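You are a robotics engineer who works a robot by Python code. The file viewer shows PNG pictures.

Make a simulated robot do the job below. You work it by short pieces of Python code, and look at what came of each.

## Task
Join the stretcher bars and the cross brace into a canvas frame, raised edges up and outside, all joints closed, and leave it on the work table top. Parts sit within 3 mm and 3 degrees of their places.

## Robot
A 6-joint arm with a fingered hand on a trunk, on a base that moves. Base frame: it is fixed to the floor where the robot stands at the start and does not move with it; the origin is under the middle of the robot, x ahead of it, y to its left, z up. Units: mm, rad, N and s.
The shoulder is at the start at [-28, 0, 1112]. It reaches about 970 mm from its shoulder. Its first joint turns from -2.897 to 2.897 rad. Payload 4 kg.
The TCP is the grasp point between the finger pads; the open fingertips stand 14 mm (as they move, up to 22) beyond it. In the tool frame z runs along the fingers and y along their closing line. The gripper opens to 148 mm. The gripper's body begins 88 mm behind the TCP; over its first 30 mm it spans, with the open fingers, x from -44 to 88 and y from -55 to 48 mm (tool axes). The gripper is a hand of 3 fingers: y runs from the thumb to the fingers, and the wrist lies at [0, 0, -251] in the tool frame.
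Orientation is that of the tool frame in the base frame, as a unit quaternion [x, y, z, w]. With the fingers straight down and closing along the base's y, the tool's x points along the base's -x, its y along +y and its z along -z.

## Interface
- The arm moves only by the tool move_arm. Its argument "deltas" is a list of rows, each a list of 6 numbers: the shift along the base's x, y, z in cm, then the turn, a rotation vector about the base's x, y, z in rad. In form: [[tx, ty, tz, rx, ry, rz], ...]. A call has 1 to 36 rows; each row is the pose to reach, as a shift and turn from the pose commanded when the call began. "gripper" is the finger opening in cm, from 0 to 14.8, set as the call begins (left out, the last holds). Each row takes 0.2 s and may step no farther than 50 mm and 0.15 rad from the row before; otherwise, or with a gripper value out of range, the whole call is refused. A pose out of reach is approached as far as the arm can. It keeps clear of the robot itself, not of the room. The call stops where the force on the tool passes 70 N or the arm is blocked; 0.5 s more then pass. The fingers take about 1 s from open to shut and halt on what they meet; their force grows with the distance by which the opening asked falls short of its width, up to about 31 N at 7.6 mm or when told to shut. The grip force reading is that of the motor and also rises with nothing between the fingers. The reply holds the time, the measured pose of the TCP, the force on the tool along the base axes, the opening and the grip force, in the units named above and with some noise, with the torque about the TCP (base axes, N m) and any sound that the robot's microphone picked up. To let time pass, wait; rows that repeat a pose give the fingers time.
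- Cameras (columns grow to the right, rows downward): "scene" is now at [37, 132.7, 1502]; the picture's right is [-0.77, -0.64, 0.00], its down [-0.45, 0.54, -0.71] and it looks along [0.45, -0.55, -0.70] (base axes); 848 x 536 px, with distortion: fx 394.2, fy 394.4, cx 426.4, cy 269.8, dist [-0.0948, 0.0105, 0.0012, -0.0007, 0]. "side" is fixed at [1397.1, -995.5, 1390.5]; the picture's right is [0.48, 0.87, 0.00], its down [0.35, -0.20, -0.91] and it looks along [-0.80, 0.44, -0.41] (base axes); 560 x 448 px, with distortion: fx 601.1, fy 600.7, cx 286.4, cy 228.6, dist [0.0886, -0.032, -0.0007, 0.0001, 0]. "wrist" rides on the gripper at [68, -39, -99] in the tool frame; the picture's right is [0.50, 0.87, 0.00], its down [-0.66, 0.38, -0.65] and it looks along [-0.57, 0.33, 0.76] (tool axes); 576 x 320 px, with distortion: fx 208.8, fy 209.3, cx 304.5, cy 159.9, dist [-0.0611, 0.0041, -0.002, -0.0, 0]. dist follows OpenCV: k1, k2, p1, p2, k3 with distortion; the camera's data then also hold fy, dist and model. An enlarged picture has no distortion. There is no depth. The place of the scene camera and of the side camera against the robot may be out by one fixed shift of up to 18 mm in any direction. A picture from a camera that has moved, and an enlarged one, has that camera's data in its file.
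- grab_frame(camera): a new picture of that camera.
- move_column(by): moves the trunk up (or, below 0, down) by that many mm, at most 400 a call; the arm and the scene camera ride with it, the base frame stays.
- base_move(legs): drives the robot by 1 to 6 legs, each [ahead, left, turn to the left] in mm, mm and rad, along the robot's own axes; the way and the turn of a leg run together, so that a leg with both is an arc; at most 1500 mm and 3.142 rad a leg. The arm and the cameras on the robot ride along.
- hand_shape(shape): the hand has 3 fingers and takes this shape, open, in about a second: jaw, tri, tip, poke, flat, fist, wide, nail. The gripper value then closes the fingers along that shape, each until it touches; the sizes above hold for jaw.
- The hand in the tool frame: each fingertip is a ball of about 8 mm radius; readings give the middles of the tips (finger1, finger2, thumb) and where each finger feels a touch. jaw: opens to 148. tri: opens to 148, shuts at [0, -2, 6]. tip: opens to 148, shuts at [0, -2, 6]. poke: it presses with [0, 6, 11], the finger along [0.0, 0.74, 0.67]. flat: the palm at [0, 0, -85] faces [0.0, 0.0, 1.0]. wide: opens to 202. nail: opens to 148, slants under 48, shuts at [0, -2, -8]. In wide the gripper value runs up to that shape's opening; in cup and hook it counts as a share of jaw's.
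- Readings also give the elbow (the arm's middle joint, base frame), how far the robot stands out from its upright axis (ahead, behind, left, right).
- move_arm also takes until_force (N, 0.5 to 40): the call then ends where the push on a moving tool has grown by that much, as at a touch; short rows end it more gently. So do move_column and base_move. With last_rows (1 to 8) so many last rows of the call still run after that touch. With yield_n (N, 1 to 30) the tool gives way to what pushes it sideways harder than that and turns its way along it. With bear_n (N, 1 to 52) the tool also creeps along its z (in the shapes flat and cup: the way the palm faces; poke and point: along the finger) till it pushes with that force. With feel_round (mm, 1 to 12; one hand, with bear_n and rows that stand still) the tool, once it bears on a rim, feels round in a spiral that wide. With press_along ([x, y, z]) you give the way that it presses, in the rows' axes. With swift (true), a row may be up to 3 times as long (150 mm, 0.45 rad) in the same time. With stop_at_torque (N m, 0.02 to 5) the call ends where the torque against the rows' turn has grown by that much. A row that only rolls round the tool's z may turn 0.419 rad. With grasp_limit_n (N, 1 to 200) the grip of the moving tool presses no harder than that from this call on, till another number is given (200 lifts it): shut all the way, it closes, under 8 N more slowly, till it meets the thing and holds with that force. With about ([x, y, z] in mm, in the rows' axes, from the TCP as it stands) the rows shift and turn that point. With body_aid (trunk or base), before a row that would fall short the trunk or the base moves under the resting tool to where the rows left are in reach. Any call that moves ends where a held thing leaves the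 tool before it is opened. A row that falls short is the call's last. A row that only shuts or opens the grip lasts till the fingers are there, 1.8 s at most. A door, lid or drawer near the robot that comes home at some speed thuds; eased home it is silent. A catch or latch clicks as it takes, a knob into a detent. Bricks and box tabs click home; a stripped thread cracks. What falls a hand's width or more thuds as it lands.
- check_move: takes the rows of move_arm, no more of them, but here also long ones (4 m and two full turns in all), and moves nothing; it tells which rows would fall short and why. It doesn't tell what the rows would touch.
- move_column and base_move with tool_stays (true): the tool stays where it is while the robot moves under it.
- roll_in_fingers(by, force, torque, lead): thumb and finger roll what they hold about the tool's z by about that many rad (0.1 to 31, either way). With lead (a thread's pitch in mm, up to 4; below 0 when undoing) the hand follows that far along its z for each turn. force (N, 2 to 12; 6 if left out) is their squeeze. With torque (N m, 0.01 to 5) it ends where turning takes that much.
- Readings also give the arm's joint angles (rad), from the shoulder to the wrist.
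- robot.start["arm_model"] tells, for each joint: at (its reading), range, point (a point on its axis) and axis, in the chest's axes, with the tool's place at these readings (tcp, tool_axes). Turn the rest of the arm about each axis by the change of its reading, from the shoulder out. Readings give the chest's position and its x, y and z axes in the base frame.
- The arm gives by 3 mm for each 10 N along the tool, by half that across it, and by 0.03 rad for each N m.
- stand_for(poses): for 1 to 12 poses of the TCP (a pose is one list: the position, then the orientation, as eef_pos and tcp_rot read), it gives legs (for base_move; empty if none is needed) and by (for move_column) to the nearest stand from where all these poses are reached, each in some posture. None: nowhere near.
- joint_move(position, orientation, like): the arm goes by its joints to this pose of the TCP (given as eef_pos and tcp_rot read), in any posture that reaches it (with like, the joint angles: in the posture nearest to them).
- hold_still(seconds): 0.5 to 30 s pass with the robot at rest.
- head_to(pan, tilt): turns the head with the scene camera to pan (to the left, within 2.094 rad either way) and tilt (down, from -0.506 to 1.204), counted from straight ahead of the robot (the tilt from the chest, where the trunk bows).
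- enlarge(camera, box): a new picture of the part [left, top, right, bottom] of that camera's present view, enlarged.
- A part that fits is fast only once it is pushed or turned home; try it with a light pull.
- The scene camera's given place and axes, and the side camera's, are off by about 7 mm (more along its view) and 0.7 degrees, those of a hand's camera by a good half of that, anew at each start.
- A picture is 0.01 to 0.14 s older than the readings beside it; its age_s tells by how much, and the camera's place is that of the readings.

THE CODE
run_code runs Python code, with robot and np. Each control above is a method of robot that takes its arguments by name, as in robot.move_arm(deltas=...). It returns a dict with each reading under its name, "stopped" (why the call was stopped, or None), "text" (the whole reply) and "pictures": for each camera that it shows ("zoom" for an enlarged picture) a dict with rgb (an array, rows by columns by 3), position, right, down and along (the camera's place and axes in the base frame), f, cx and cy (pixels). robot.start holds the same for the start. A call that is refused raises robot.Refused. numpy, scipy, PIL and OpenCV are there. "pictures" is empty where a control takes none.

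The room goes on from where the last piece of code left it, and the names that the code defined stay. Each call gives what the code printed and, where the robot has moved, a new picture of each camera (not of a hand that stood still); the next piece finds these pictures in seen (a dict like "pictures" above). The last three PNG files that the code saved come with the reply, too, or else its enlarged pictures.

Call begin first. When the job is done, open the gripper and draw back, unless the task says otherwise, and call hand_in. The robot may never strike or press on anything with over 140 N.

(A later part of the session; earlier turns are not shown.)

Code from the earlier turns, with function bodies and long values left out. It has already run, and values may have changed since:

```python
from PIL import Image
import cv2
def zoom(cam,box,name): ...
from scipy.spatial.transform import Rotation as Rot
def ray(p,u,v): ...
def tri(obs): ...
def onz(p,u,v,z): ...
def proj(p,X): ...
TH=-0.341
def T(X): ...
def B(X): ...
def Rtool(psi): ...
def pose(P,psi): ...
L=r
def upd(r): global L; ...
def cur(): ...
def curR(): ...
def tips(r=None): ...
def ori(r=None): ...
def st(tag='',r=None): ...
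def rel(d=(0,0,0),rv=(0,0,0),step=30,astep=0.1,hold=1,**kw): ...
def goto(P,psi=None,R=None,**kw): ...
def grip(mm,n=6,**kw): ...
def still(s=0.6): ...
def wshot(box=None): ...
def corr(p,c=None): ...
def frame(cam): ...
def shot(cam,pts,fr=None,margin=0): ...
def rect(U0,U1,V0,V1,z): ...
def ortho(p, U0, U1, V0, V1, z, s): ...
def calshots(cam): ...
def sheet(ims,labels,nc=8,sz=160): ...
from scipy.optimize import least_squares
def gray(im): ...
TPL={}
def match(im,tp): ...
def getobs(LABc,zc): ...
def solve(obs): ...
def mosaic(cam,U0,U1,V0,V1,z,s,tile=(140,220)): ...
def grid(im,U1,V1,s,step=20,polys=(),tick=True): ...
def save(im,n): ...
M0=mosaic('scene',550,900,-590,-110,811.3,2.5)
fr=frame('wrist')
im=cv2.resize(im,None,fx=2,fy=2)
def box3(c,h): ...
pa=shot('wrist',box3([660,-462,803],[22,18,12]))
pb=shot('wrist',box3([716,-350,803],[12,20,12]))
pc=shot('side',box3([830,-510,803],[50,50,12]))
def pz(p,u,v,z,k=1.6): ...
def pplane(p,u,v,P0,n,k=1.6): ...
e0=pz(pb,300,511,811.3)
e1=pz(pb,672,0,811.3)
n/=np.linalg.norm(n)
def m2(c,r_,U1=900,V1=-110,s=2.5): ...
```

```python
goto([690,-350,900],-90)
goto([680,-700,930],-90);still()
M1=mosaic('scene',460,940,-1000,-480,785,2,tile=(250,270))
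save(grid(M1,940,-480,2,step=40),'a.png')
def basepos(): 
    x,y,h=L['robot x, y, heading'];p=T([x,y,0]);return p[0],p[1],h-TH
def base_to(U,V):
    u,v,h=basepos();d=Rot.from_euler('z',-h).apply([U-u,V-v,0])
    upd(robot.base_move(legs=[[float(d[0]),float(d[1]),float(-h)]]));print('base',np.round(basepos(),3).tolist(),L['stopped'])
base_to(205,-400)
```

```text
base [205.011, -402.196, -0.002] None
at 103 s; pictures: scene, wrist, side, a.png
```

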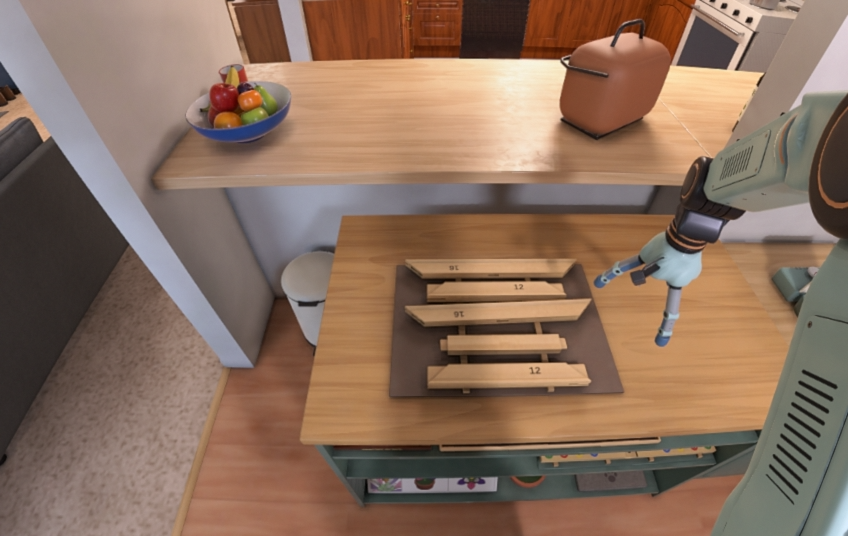

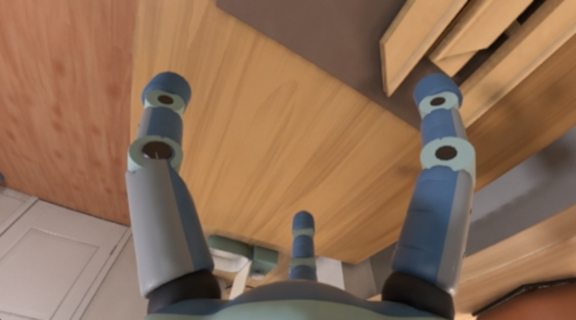

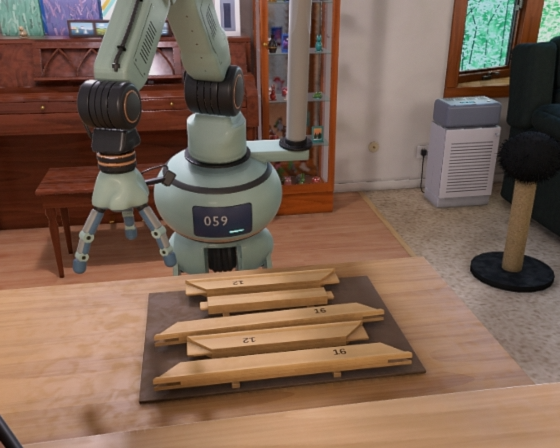

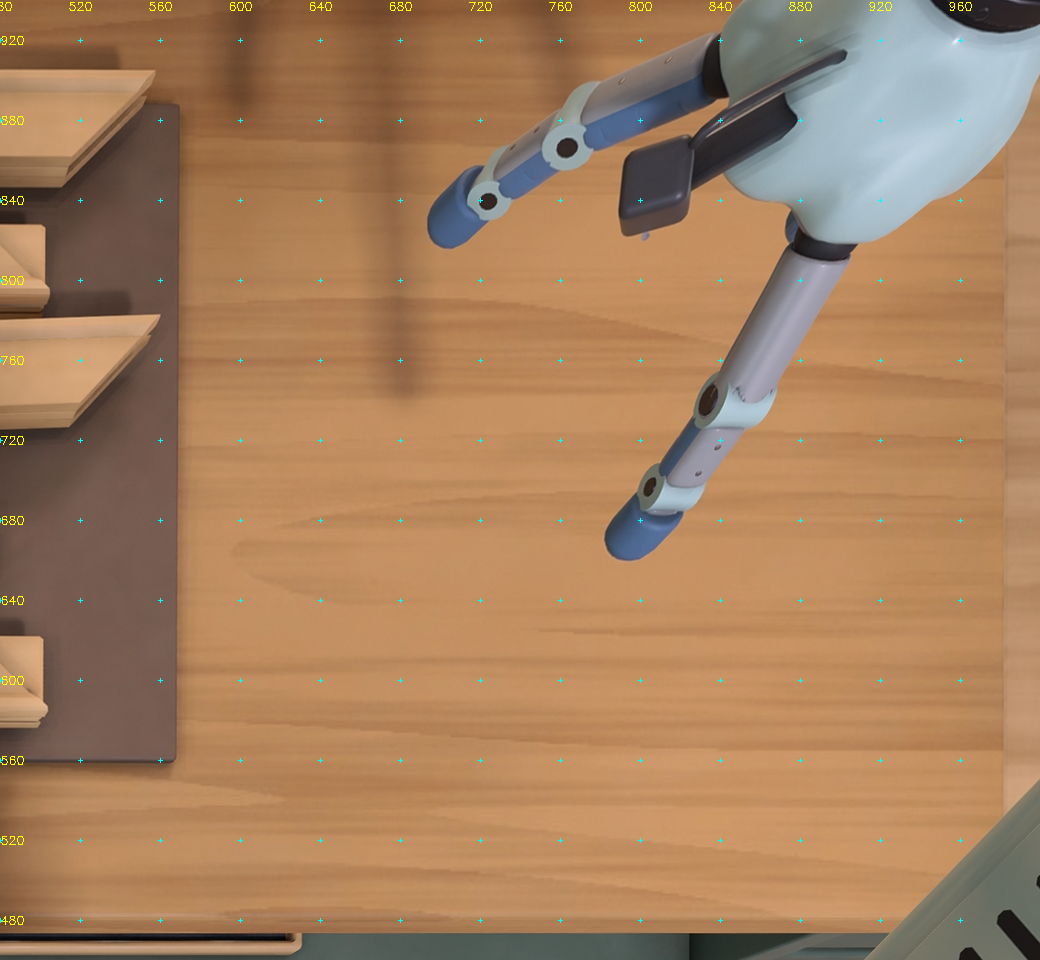

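```python
def fine(P,psi,n=2,tol=0.4,**kw):
    for i in range(n+1):
        e=np.array(P)-cur();a=(Rtool(psi)*curR().inv()).magnitude()
        if np.linalg.norm(e)<tol and a<0.003: break
        goto(P,psi,hold=2,**kw)
goto([780,-400,900],-90,gripper=6.8)
goto([869,-346,850],-90.2);fine([869,-346,835],-90.2);st();print(tips(),L['joint angles'])
goto([869,-346,811],-90.2,step=4,until_force=4);st();print(tips())
save(wshot([130,40,480,260])['rgb'],'a.png')
save(shot('side',box3([860,-346,820],[50,70,30]))['rgb'],'b.png')
```

```text
P [ 870.4 -345.9  834.5] psi -90.16 leanU 0.07 leanV 0.09 F [-0.3 -0.4  0.2] M [0.03, 0.0, -0.01] w 67.4 g 0.0 stop None
[[ 891.6 -309.7  828.9]
 [ 891.1 -381.9  828.4]
 [ 828.1 -345.7  828.5]] [-0.082, 1.091, 0.0, 0.782, -0.01, 1.124, 0.086]
 P [ 868.9 -347.6  810.5] psi -90.25 leanU -0.45 leanV -0.24 F [ 0.6 -0.5  0. ] M [-0.04, 0.01, 0.05] w 67.4 g 0.0 stop None
[[ 890.1 -311.5  804.5]
 [ 889.5 -383.7  804.4]
 [ 826.5 -347.4  804.8]]
at 111 s; pictures: scene, wrist, side, a.png, b.png
```

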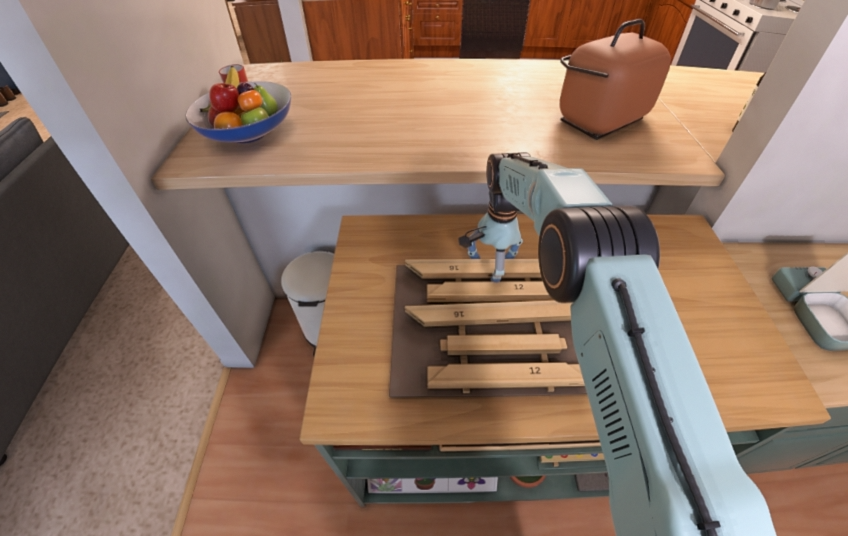

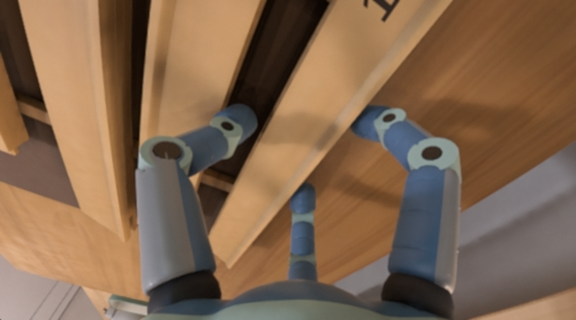

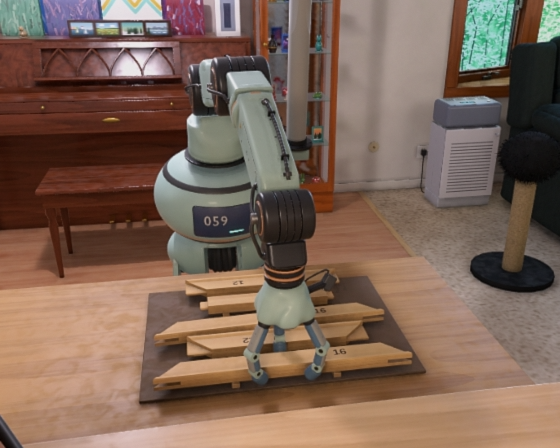

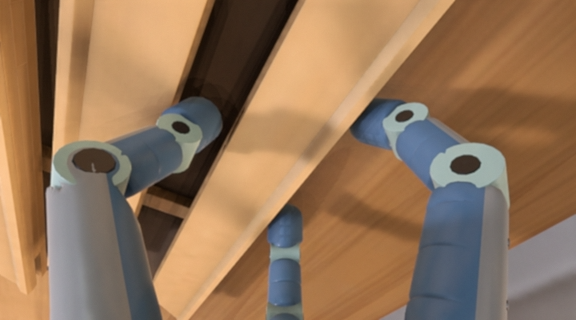

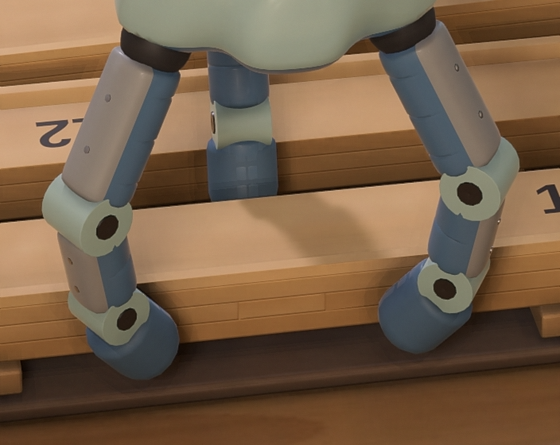

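```python
grip(40,n=6,grasp_limit_n=22);st('grip');print(L['text']);print(tips())
G0=L
rel([0,0,12],step=4);still();st();print(L.get('mean force'),tips())
rel([0,0,45],step=15);still();st();print(L.get('mean force'),tips())
save(shot('side',box3([860,-346,850],[40,220,40]))['rgb'],'b.png')
```

```text
grip P [ 869.1 -347.7  810.3] psi -90.25 leanU -0.45 leanV -0.24 F [ 0.4  0.3 -0.2] M [-0.01, -0.03, 0.01] w 45.9 g 21.8 stop None touch:[[14.7, 8.5, 3.9], [-15.2, 8.9, 4.1], [0.1, -32.5, 4.0]]
clock: 112.7
eef_pos: [702.8, -618.3, 810.3]
tcp_rot: [0.818, 0.575, -0.004, -0.002]
ft_force: [0.5, 0.1, -0.2]
mean force: [0.06, -0.02, 0.03]
wrist_torque: [-0.02, -0.03, 0.01]
width: 45.9
grip_force: 21.8
shape: jaw
fingertips: [[14.8, 13.9, 2.3], [-14.8, 13.3, 2.1], [-0.2, -35.0, 5.7]]
touch: [[14.7, 8.5, 3.9], [-15.2, 8.9, 4.1], [0.1, -32.5, 4.0]]
joint angles: [-0.082, 1.133, 0.0, 0.764, -0.017, 1.107, 0.089]
elbow: [390.8, -535.7, 1183.7]
joints allow a turn about the tool's z of: [2.793, -2.967]
trunk travel left (down, up): [-263.0, 54.0]
robot x, y, heading: [58.8, -447.3, -0.343]
stands out: [712.0, 286.0, 334.0, 260.0]
chest position: [5.4, -428.6, 1116.9]
chest axes: [[0.9315, -0.334, -0.144], [0.3375, 0.9413, 0.0], [0.1356, -0.0486, 0.9896]]
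head pan, tilt: [0.002, 0.85]
[[ 883.1 -332.9  807.8]
 [ 882.3 -362.5  808.2]
 [ 834.1 -347.7  804.9]]
 P [ 870.5 -347.4  823.1] psi -90.25 leanU -0.29 leanV -0.21 F [ 1.  -0.2 -0.8] M [0.03, -0.01, -0.02] w 46.2 g 21.6 stop None touch:[[15.9, 6.7, 4.0], [-16.5, 7.8, 2.4], [-0.1, -32.3, 4.2]]
[-0.17, 0.19, -1.05] [[ 883.4 -331.1  820.1]
 [ 882.1 -364.   820.1]
 [ 835.1 -347.5  817. ]]
 P [ 869.2 -347.3  867.6] psi -90.25 leanU -0.29 leanV -0.21 F [-0.6 -0.3 -1.1] M [0.02, 0.01, -0.02] w 46.0 g 22.2 stop None touch:[[16.6, 6.5, 3.8], [-16.0, 7.3, 2.9], [0.0, -33.0, 5.1]]
[-0.17, 0.22, -1.08] [[ 882.1 -331.1  864.6]
 [ 880.8 -364.   864.6]
 [ 833.8 -347.5  861.5]]
at 116 s; pictures: scene, wrist, side, b.png
```

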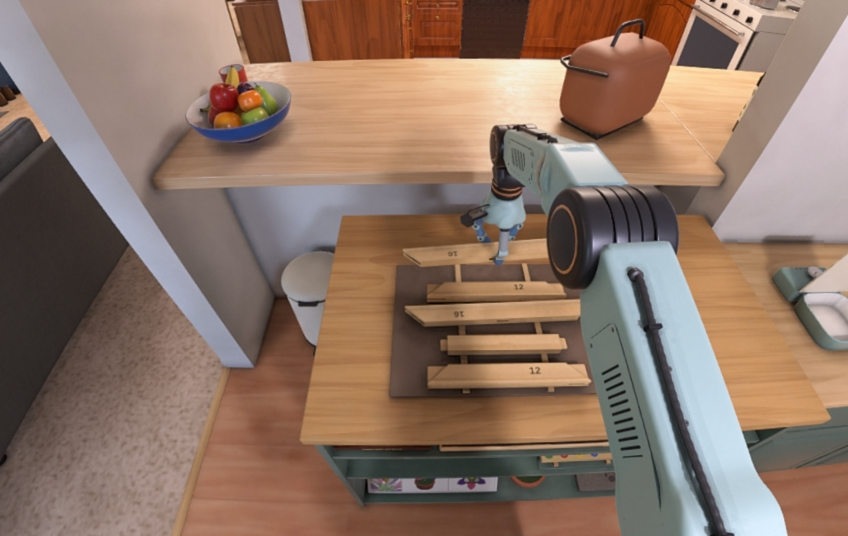

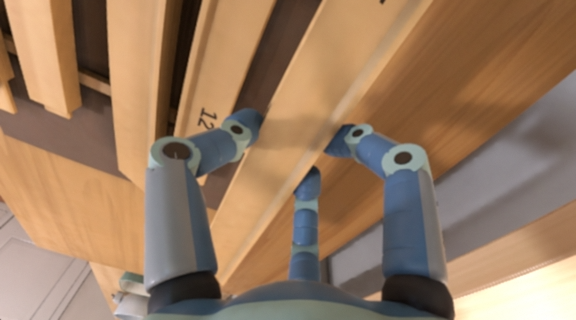

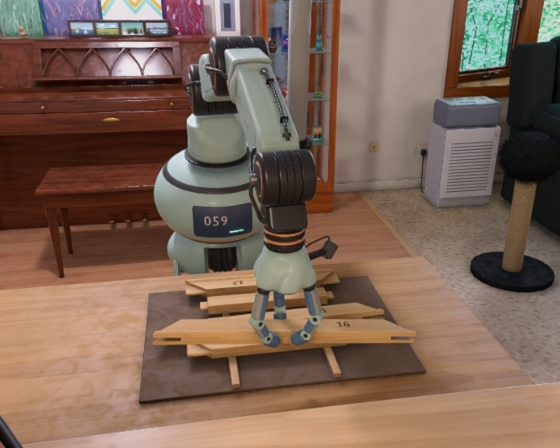

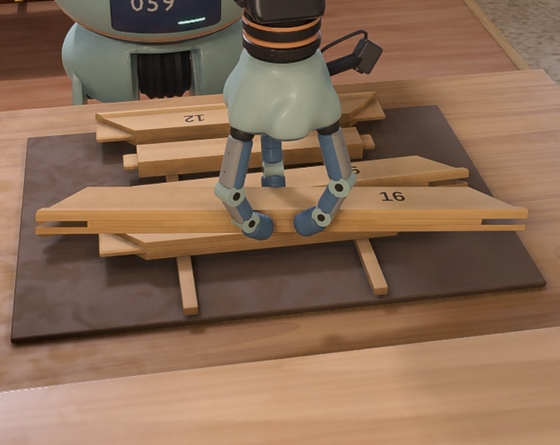

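```python
pS=shot('side',box3([860,-346,862],[30,215,25]));save(cv2.resize(pS['rgb'],None,fx=2,fy=2,interpolation=cv2.INTER_CUBIC),'a.png')
pC=shot('scene',box3([860,-300,862],[40,190,25]));save(pC['rgb'],'b.png')
```

```text
at 116 s; pictures: a.png, b.png
```

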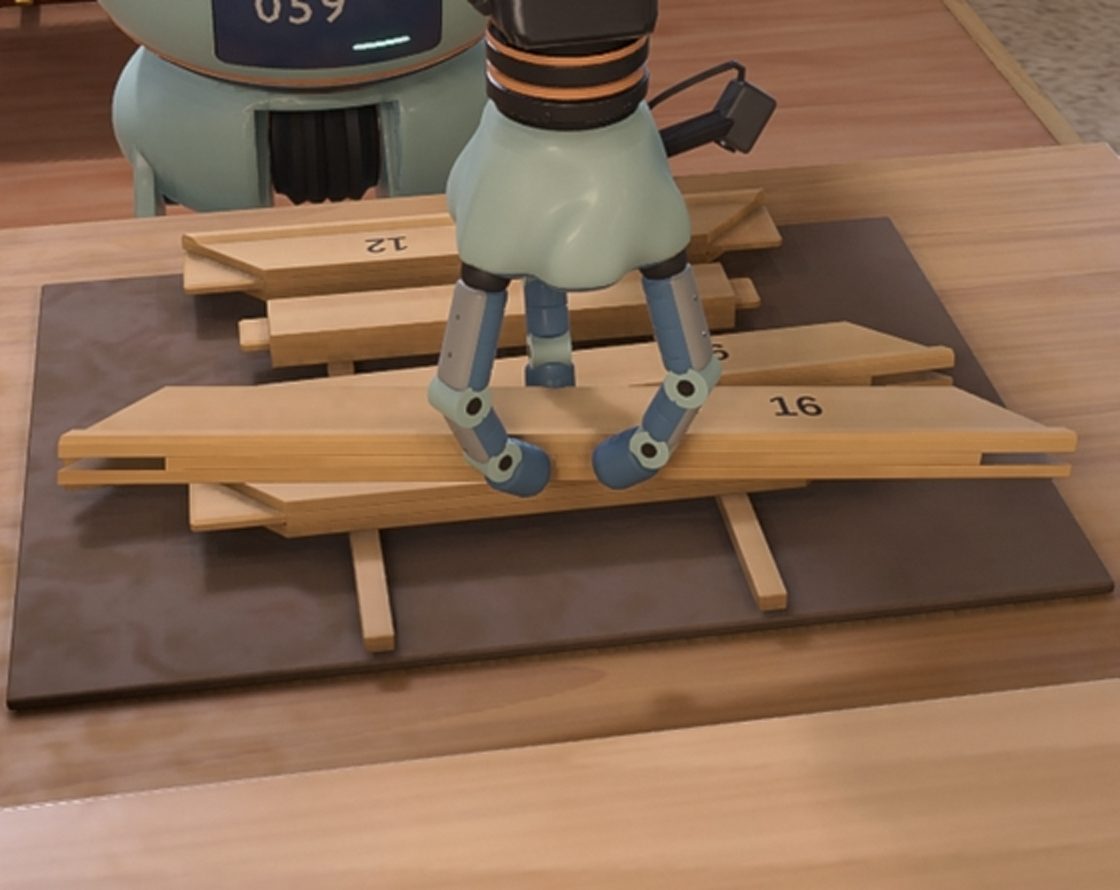

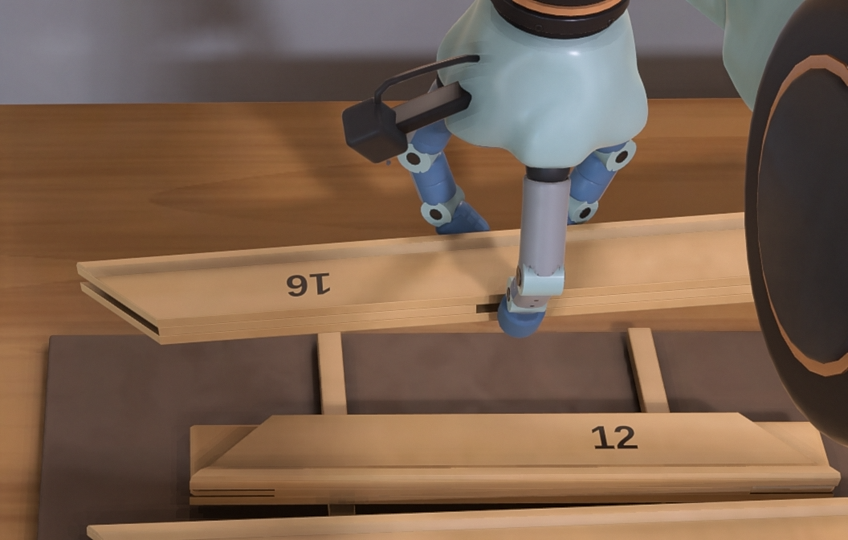

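```python
def fitpose(obs,x0,flat=None):
    # obs: (pic,k,(u,v),local point); pose: xyz + yaw,pitch,roll (deg), local x along the bar, y outward, z up from its underside
    def full(x): return x if flat is None else np.array([x[0],x[1],flat,x[2],0,0])
    def res(x):
        x=full(x);R_=Rot.from_euler('ZYX',x[3:],degrees=True);out=[]
        for p,k,uv,l in obs:
            o,d=ray(corr(p),(uv[0]+.5)/k-.5,(uv[1]+.5)/k-.5);e=B(x[:3]+R_.apply(l))-o;out+=list(e-d*(e@d))
        return np.array(out)
    x0=np.array(x0,float)
    so=least_squares(res,x0 if flat is None else x0[[0,1,3]])
    print('fit',full(so.x).round(2).tolist(),'res',np.linalg.norm(so.fun.reshape(-1,3),axis=1))
    return full(so.x)
# outward=+U  -> local x = -V (yaw -90)
xp=fitpose([(pS,2,(59,486),(201,20,0)),(pS,2,(1070,475),(-201,20,0)),(pS,2,(164,387),(161,-20,18)),(pS,2,(947,388),(-161,-20,18)),(pS,2,(165,458),(161,20,12)),(pS,2,(981,452),(-161,20,12)),
 (pC,1,(158,320),(-161,-20,18)),(pC,1,(161,344),(-161,-20,0)),(pC,1,(477,306),(-12.2,-20,12))],[860,-346,850,-90,0,0])
```

```text
fit [856.45, -342.73, 851.17, -90.68, -5.6, 1.14] res [0.6 1.1 2.2 1.5 1.5 1.  1.3 1.8 0.5]
at 116 s; pictures: none, as the robot has not moved
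```

```python
goto([780,-380,910],-90,step=20);st()
base_to(205,-610);st()
goto([728,-600,910],0,step=20,astep=0.08);st();print(L['joint angles'])
goto([728,-600,850],0,step=15);st()
```

```text
P [ 780.6 -379.8  911. ] psi -89.75 leanU -0.04 leanV -0.25 F [ 0.4 -0.2 -1.6] M [0.02, -0.05, 0.04] w 46.0 g 21.9 stop None touch:[[16.3, 6.7, 3.9], [-15.7, 6.6, 3.2], [-0.2, -33.0, 4.7]]
base [204.951, -614.331, -0.003] None
 P [ 779.7 -590.6  911.3] psi -89.68 leanU -0.04 leanV -0.25 F [ 0.6  0.1 -0.8] M [-0.01, -0.06, -0.01] w 46.0 g 22.5 stop None touch:[[15.8, 7.1, 4.0], [-16.4, 7.1, 2.6], [0.1, -32.8, 4.9]]
 P [ 728.2 -600.6  909.2] psi 0.20 leanU 0.11 leanV 0.02 F [ 0.   0.2 -1.2] M [0.01, -0.01, -0.01] w 46.0 g 22.5 stop None touch:[[16.0, 6.9, 4.1], [-16.4, 6.5, 3.9], [0.1, -33.0, 5.3]]
[-0.028, 0.567, 0.0, 1.621, -0.005, 0.806, -1.543]
 P [ 726.9 -601.5  849. ] psi 0.09 leanU 0.11 leanV 0.02 F [-0.5  0.  -1.4] M [0.0, 0.0, 0.01] w 46.0 g 21.7 stop None touch:[[15.8, 6.8, 4.0], [-16.5, 7.2, 2.7], [-0.4, -32.7, 4.5]]
at 126 s; pictures: scene, wrist, side
```

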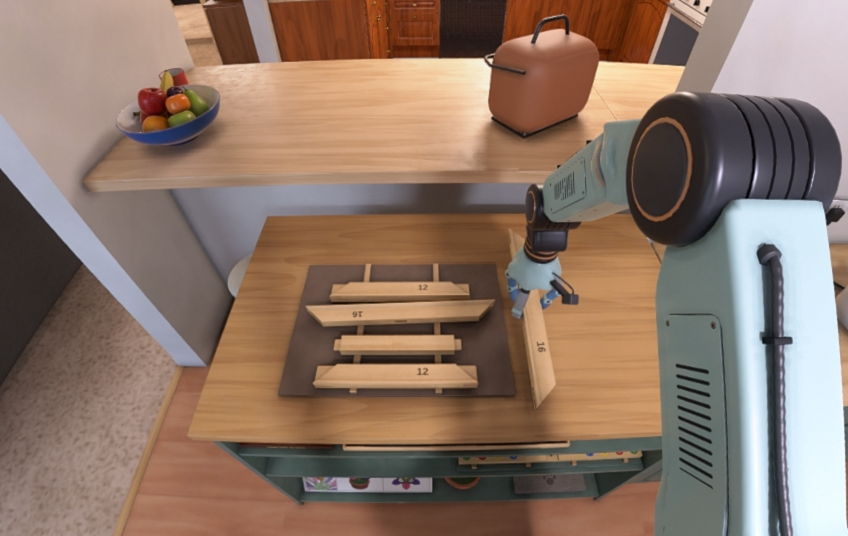

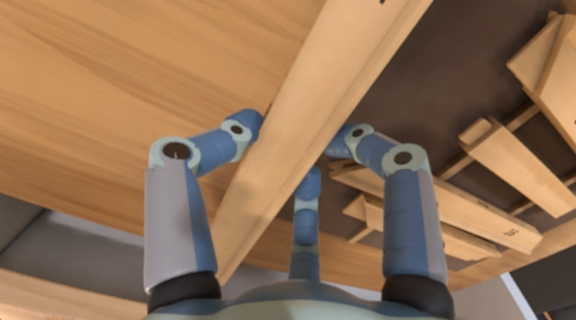

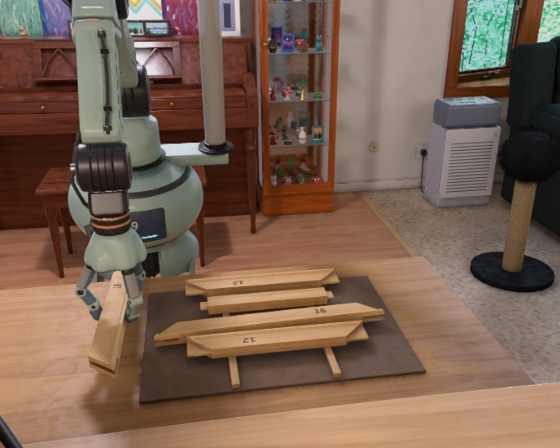

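```python
def st(tag='',r=None):
    r=r or L
    o=ori(r);F=r.get('mean force',r['ft_force'])
    print(tag,'P',T(r['eef_pos']),'psi %.2f lU %.2f lV %.2f'%o,'F',T(F),'M',np.round(T(r['wrist_torque']),2).tolist(),'w',r['width'],'g',r['grip_force'],('STOP '+r['stopped'][:60]) if r['stopped'] else '',*[f'{k}:{v}' for k,v in r.items() if 'sound' in k or 'touch' in k or 'hear' in k])
goto([728,-600,822],0,step=10);st()
for z in (812,805,800,797):
    rel([0,0,z-cur()[2]],step=2,until_force=4,hold=3);st()
    if L['stopped']: break
save(shot('side',box3([724,-614,800],[210,40,25]))['rgb'],'b.png')
```

```text
P [ 727.  -598.5  822. ] psi -0.05 lU -0.23 lV -0.04 F [ 0.1  0.4 -1.3] M [0.02, -0.0, -0.01] w 46.0 g 21.5  touch:[[16.1, 7.4, 3.9], [-15.5, 7.0, 3.2], [0.0, -33.3, 5.4]]
 P [ 728.8 -599.1  813.9] psi -0.05 lU -0.45 lV -0.08 F [ 0.2  0.  -0.9] M [0.01, 0.01, 0.0] w 46.0 g 21.6  touch:[[15.7, 6.6, 3.7], [-15.9, 7.5, 3.0], [0.7, -32.9, 4.4]]
 P [ 727.6 -598.2  804.2] psi 0.09 lU -0.47 lV 0.03 F [ 0.  -0.  -0.8] M [0.01, 0.04, 0.01] w 45.6 g 22.6  touch:[[16.4, 7.0, 5.0], [-16.9, 6.8, 3.4], [0.0, -32.3, 5.3]]
 P [ 727.1 -597.9  799.3] psi 0.09 lU -0.47 lV 0.03 F [ 0.2 -0.2 -0.6] M [0.01, 0.14, 0.0] w 45.6 g 22.3  touch:[[15.6, 6.7, 5.1], [-16.8, 6.7, 3.3], [-0.4, -33.4, 5.3]]
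 P [ 728.4 -598.4  797.8] psi 0.09 lU -0.58 lV 0.02 F [ 0.   0.  -0.8] M [0.03, 0.13, -0.03] w 45.6 g 22.0  touch:[[16.6, 7.2, 4.9], [-17.0, 7.4, 2.3], [-0.4, -33.7, 5.4]]
at 133 s; pictures: scene, wrist, side, b.png
```

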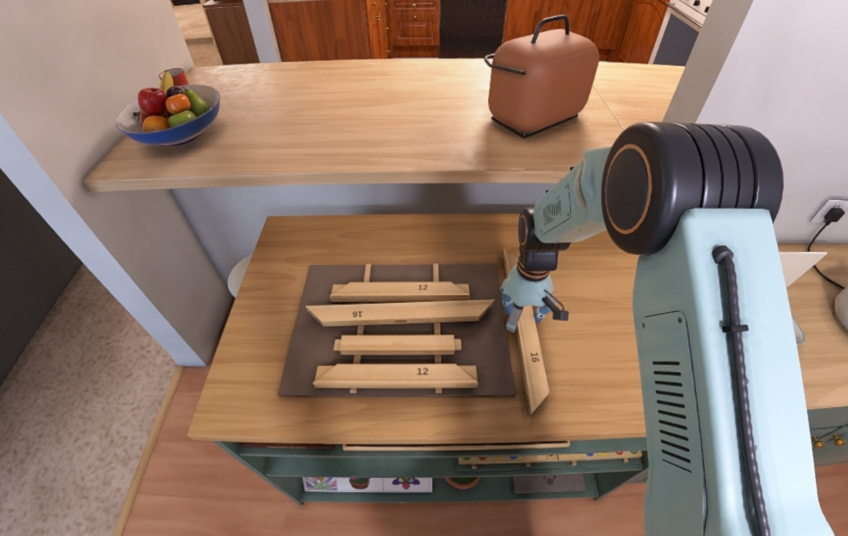

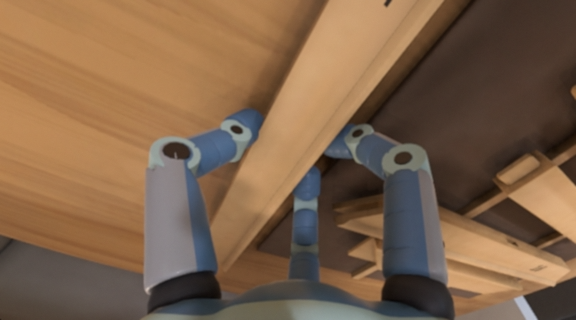

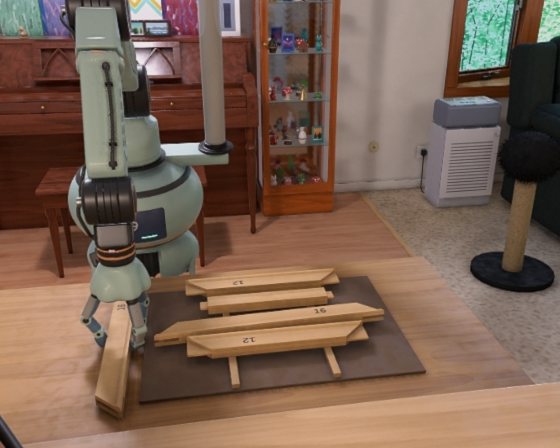

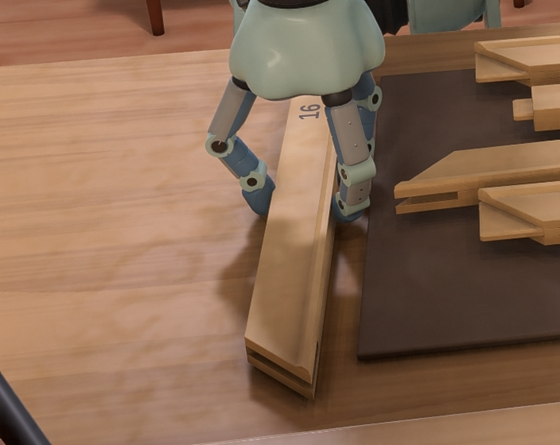

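```python
rel([0,0,-1.5],step=0.5,until_force=2,hold=3);st()
grip(66,n=6);st();print(tips())
rel([0,0,50],step=10);goto([700,-800,900],0);still()
def bar16(x,z=None):
    R_=Rot.from_euler('z',x[2],degrees=True);return R_.apply([[201,20,0],[161,-20,0],[-161,-20,0],[-201,20,0]])[:,:2]+x[:2]
def bar12(x):
    R_=Rot.from_euler('z',x[2],degrees=True);return R_.apply([[151.6,20,0],[111.6,-20,0],[-111.6,-20,0],[-151.6,20,0]])[:,:2]+x[:2]
def brace(x):
    R_=Rot.from_euler('z',x[2],degrees=True);return R_.apply([[111.5,16.5,0],[111.5,-16.5,0],[-111.5,-16.5,0],[-111.5,16.5,0]])[:,:2]+x[:2]
M1=mosaic('scene',500,950,-700,-520,799.3,2.5,tile=(150,200))
save(grid(M1,950,-520,2.5),'a.png')
```

```text
P [ 728.  -597.6  795.4] psi 0.09 lU -0.58 lV 0.02 F [-0.3 -0.1 -0.3] M [0.04, 0.16, -0.02] w 45.6 g 21.9  touch:[[16.2, 7.5, 4.9], [-17.1, 6.8, 2.5], [-0.2, -32.4, 4.5]]
 P [ 728.1 -597.6  795.2] psi -0.16 lU -0.23 lV -0.04 F [-0.1  0.2 -0.2] M [-0.01, 0.01, 0.01] w 66.8 g 0.0 
[[ 692.5 -575.9  788.1]
 [ 762.8 -577.2  788.4]
 [ 728.2 -638.4  789.2]]
at 141 s; pictures: scene, wrist, side, a.png
```

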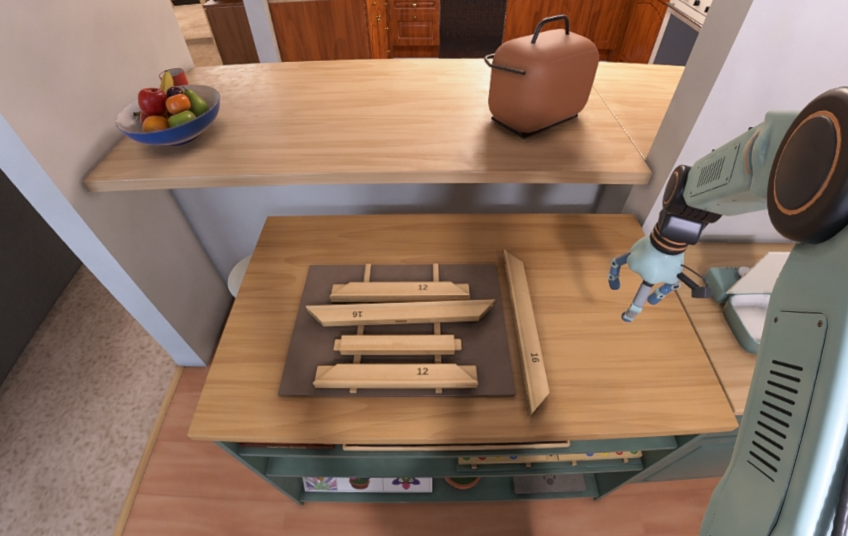

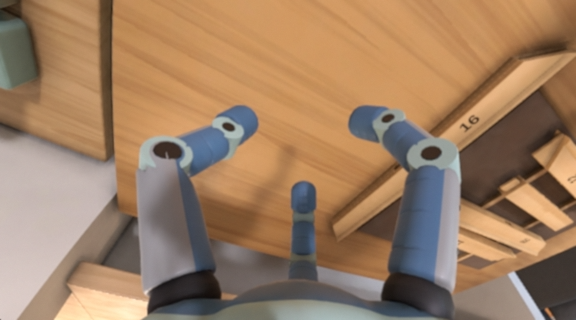

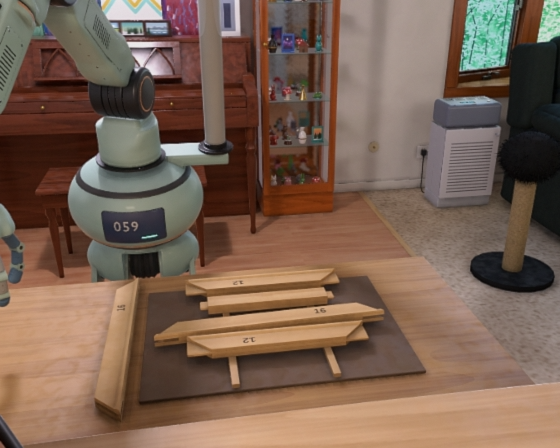

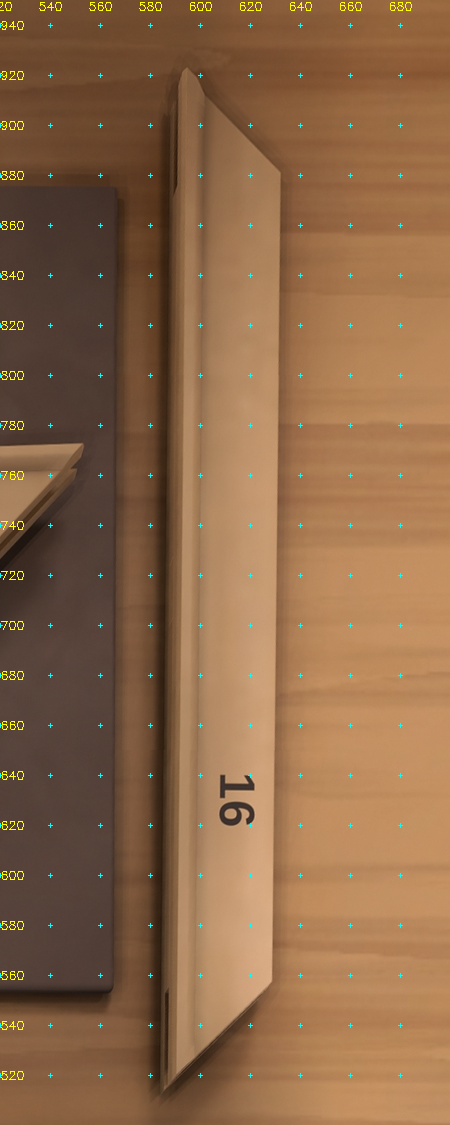

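```python
goto([715,-700,880],-90,gripper=8.0);goto([715,-613,840],-180);fine([715,-613,825],-180);st();print(tips())
goto([715,-613,801],-180,step=4,until_force=3);st();print(tips())
for i in range(8):
    rel([0,3.5,0],step=1.2,until_force=3,hold=3);st()
    if L['stopped'] or abs(T(L.get('mean force',L['ft_force']))[1])>2.5: break
print(tips())
```

```text
P [ 715.1 -613.1  826. ] psi 179.62 lU -0.19 lV -0.26 F [-0.3 -0.9 -0.6] M [-0.01, -0.04, 0.03] w 79.7 g 0.0 
[[ 756.4 -637.6  820.4]
 [ 674.  -636.8  820.1]
 [ 715.  -565.5  819.6]]
 P [ 714.9 -613.3  800.5] psi -179.80 lU 0.37 lV 0.53 F [-0.1 -0.8 -0.5] M [-0.03, -0.0, -0.04] w 79.6 g 0.0  touch:[[42.0, 16.7, 5.9], None, None]
[[ 756.9 -638.6  794.8]
 [ 674.  -637.3  793.9]
 [ 714.4 -565.6  794.7]]
 P [ 716.5 -608.5  799.7] psi -179.80 lU 0.37 lV 0.53 F [-0.1 -0.1  0.1] M [-0.01, 0.02, -0.05] w 79.7 g 0.0  touch:[[41.5, 16.9, 6.1], None, None]
 P [ 715.2 -605.4  799.8] psi -179.80 lU 0.37 lV 0.53 F [ 0.  -0.4  0.2] M [-0.03, -0.0, -0.03] w 79.7 g 0.1 
 P [ 716.4 -601.2  799.5] psi -179.80 lU 0.37 lV 0.53 F [-0.2 -0.2  0.1] M [0.02, 0.03, 0.0] w 80.0 g 0.0 
 P [ 716.2 -597.1  800.6] psi -179.80 lU 0.37 lV 0.53 F [-0.2 -0.3 -0.1] M [-0.03, 0.01, 0.01] w 80.0 g 0.2 
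 P [ 717.1 -594.6  800. ] psi -179.80 lU 0.37 lV 0.53 F [-0.1 -0.7  0.2] M [0.02, 0.02, -0.04] w 80.0 g 0.1 
 P [ 716.4 -592.8  802.2] psi -179.91 lU 0.39 lV 0.42 F [ 0.  -3.1  0.6] M [-0.03, -0.04, -0.01] w 80.1 g 0.0 STOP stopped in row 6: the force on the tool changed by as much a touch:[[42.5, 17.3, 6.4], [-41.8, 18.1, 5.9], None]
[[ 758.7 -617.7  796.6]
 [ 675.  -617.   795.5]
 [ 716.  -545.   796.3]]
at 161 s; pictures: scene, wrist, side
```

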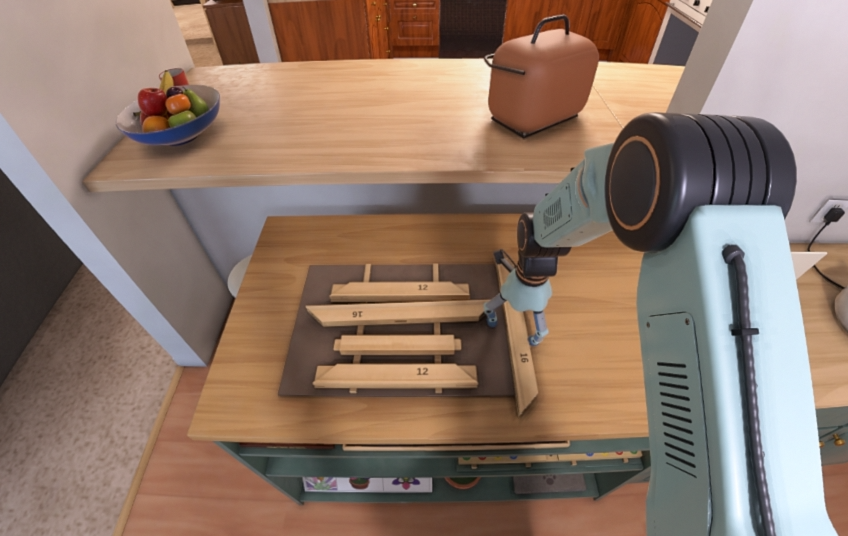

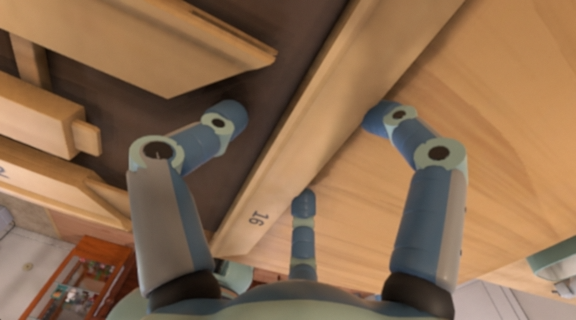

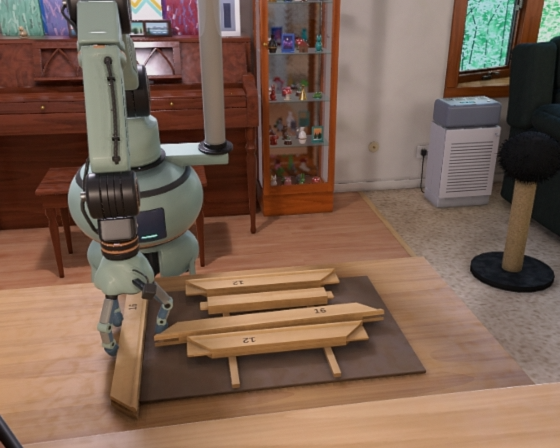

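```python
rel([0,-6,0],step=3);rel([0,0,50],step=15)
goto([720,-640,850],-90,gripper=14.8);goto([720,-625,850],0,hold=3);still();st()
pm=shot('wrist',box3([720,-609,790],[22,10,12]));save(cv2.resize(pm['rgb'],None,fx=1.6,fy=1.6,interpolation=cv2.INTER_CUBIC),'b.png')
goto([700,-800,900],-90);still()
M1=mosaic('scene',500,950,-700,-520,798.5,2.5,tile=(150,200))
save(grid(M1,950,-520,2.5,polys=[bar16(np.array([720,-589.3,-0.26]))]),'a.png')
pl=shot('scene',rect(590,670,-630,-550,798));pl2=shot('side',rect(590,670,-630,-550,798))
def labelxy(p,c,z,tp,rot):
    im=np.ascontiguousarray(np.rot90(ortho(p,c[0]-40,c[0]+40,c[1]-40,c[1]+40,z,4),rot));sc,x,y=match(im,tp)
    N=im.shape[0]-1
    for _ in range(rot%4): x,y=N-y,x
    X=np.array([c[0]+40-y/4,c[1]+40-x/4,z]);return sc,proj(corr(p),B(X))[0]
for rot in (1,3):
    o=[(corr(p),*labelxy(p,[630,-593],798.5,TPL[3],rot)[1]) for p in (pl,pl2)]
    print(rot,[labelxy(p,[630,-593],798.5,TPL[3],rot)[0] for p in (pl,pl2)],T(tri(o)[0]),tri(o)[1])
```

```text
P [ 719.1 -626.2  851.3] psi 0.09 lU -0.02 lV 0.11 F [ 0.1 -0.2  0. ] M [0.0, 0.02, 0.01] w 146.8 g 0.0 
1 [0.5014081001281738, 0.49342867732048035] [ 620.1 -594.4  797.8] [0.1, 0.1]
3 [0.9833360910415649, 0.9819623231887817] [ 630.7 -594.4  797.8] [0.1, 0.1]
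at 176 s; pictures: scene, wrist, side, b.png, a.png
```

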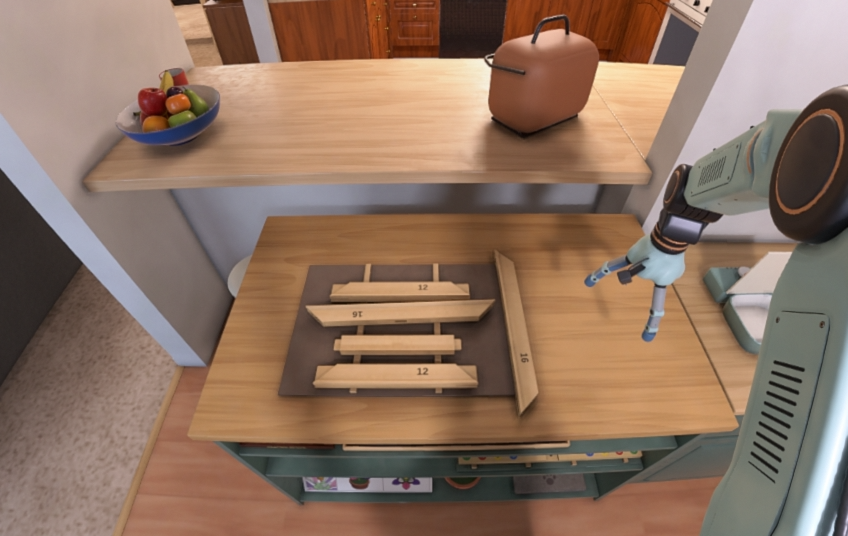

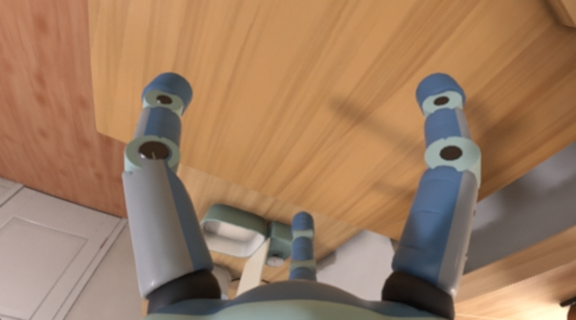

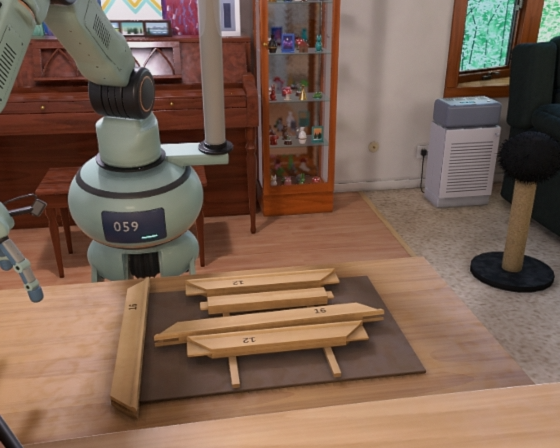

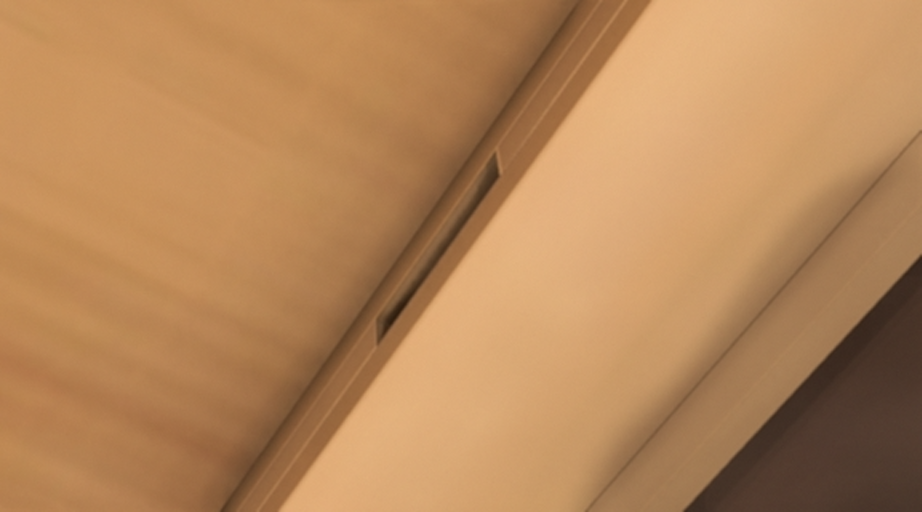

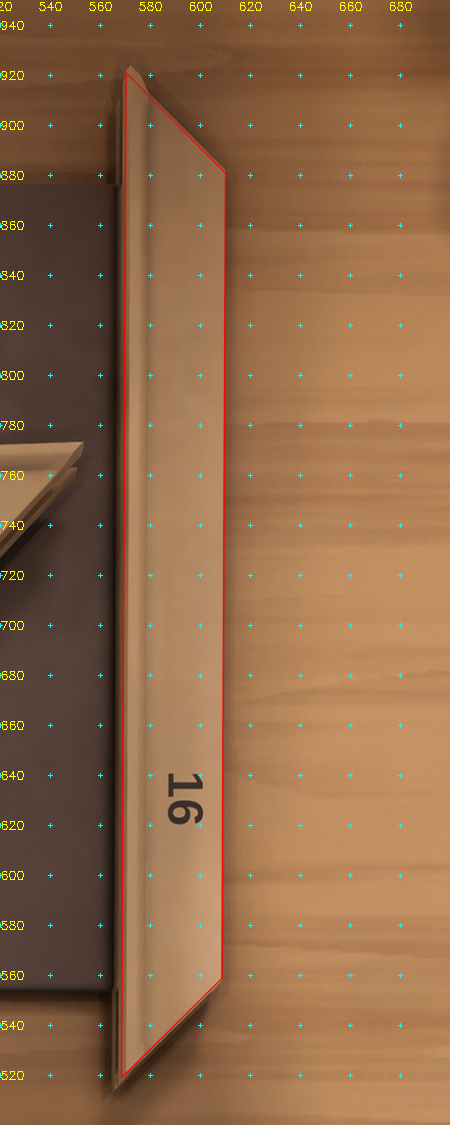

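```python
ZT=798.0
e0=pz(pm,277,511,ZT);e1=pz(pm,651,0,ZT);print(e0,e1)
n=np.cross(e1-e0,[0,0,1]);n/=np.linalg.norm(n)
print([pplane(pm,*uv,e0,n) for uv in [(497,151),(500,176),(378,343),(377,320)]])
goto([667.7,-400,870],-90,gripper=6.0);fine([667.7,-345.3,835],-90.26);st()
goto([667.7,-345.3,809.5],-90.26,step=4,until_force=3);fine([667.7,-345.3,809.5],-90.26,n=0);st();print(tips())
grip(40,n=6,grasp_limit_n=8);st('grip');print(L['fingertips'])
rel([0,0,10],step=3);still();st();print(L['fingertips'])
rel([0,0,35],step=10);still();st()
pS=shot('side',box3([659,-345,850],[30,135,25]));save(cv2.resize(pS['rgb'],None,fx=2,fy=2,interpolation=cv2.INTER_CUBIC),'a.png')
```

```text
[ 753.6 -611.   798. ] [ 682.9 -610.3  798. ]
[array([ 707. , -610.5,  787.3]), array([ 707.1, -610.5,  792.7]), array([ 731.1, -610.8,  792.3]), array([ 731.1, -610.8,  787.5])]
 P [ 668.1 -345.4  834.8] psi -90.41 lU -0.13 lV -0.19 F [-0.1 -0.1 -0.1] M [-0.01, -0.01, 0.0] w 60.4 g 0.0 
 P [ 667.2 -344.8  811.1] psi -90.41 lU -0.07 lV -0.09 F [-0.1  0.2  0.1] M [0.01, 0.0, 0.0] w 60.4 g 0.0 
[[ 686.5 -312.1  804.4]
 [ 685.7 -378.4  804.5]
 [ 628.9 -344.6  804.8]]
grip P [ 667.2 -344.8  811.2] psi -90.41 lU -0.13 lV -0.19 F [ 0.2 -0.  -0. ] M [0.01, -0.01, 0.02] w 42.7 g 7.3  touch:[[20.9, 8.4, 4.9], [-20.5, 7.4, 5.2], [0.0, -25.4, 6.1]]
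[[20.6, 14.3, 4.8], [-20.8, 14.1, 5.3], [0.3, -31.5, 5.6]]
 P [ 667.5 -345.   819.6] psi -90.41 lU -0.07 lV -0.09 F [ 0.   0.7 -0.2] M [0.0, -0.03, -0.01] w 42.1 g 7.8  touch:[[19.7, 8.6, 6.6], [-17.7, 8.4, 3.8], [0.3, -26.0, 5.7]]
[[19.3, 14.0, 4.2], [-18.2, 13.0, 2.9], [0.3, -31.5, 5.6]]
 P [ 667.2 -344.8  855.4] psi -90.41 lU -0.07 lV -0.09 F [-0.   0.2 -0.8] M [0.0, 0.02, -0.03] w 42.3 g 8.2  touch:[[18.2, 7.8, 5.7], [-19.6, 8.4, 3.7], [0.1, -26.5, 6.8]]
at 191 s; pictures: scene, wrist, side, a.png
```

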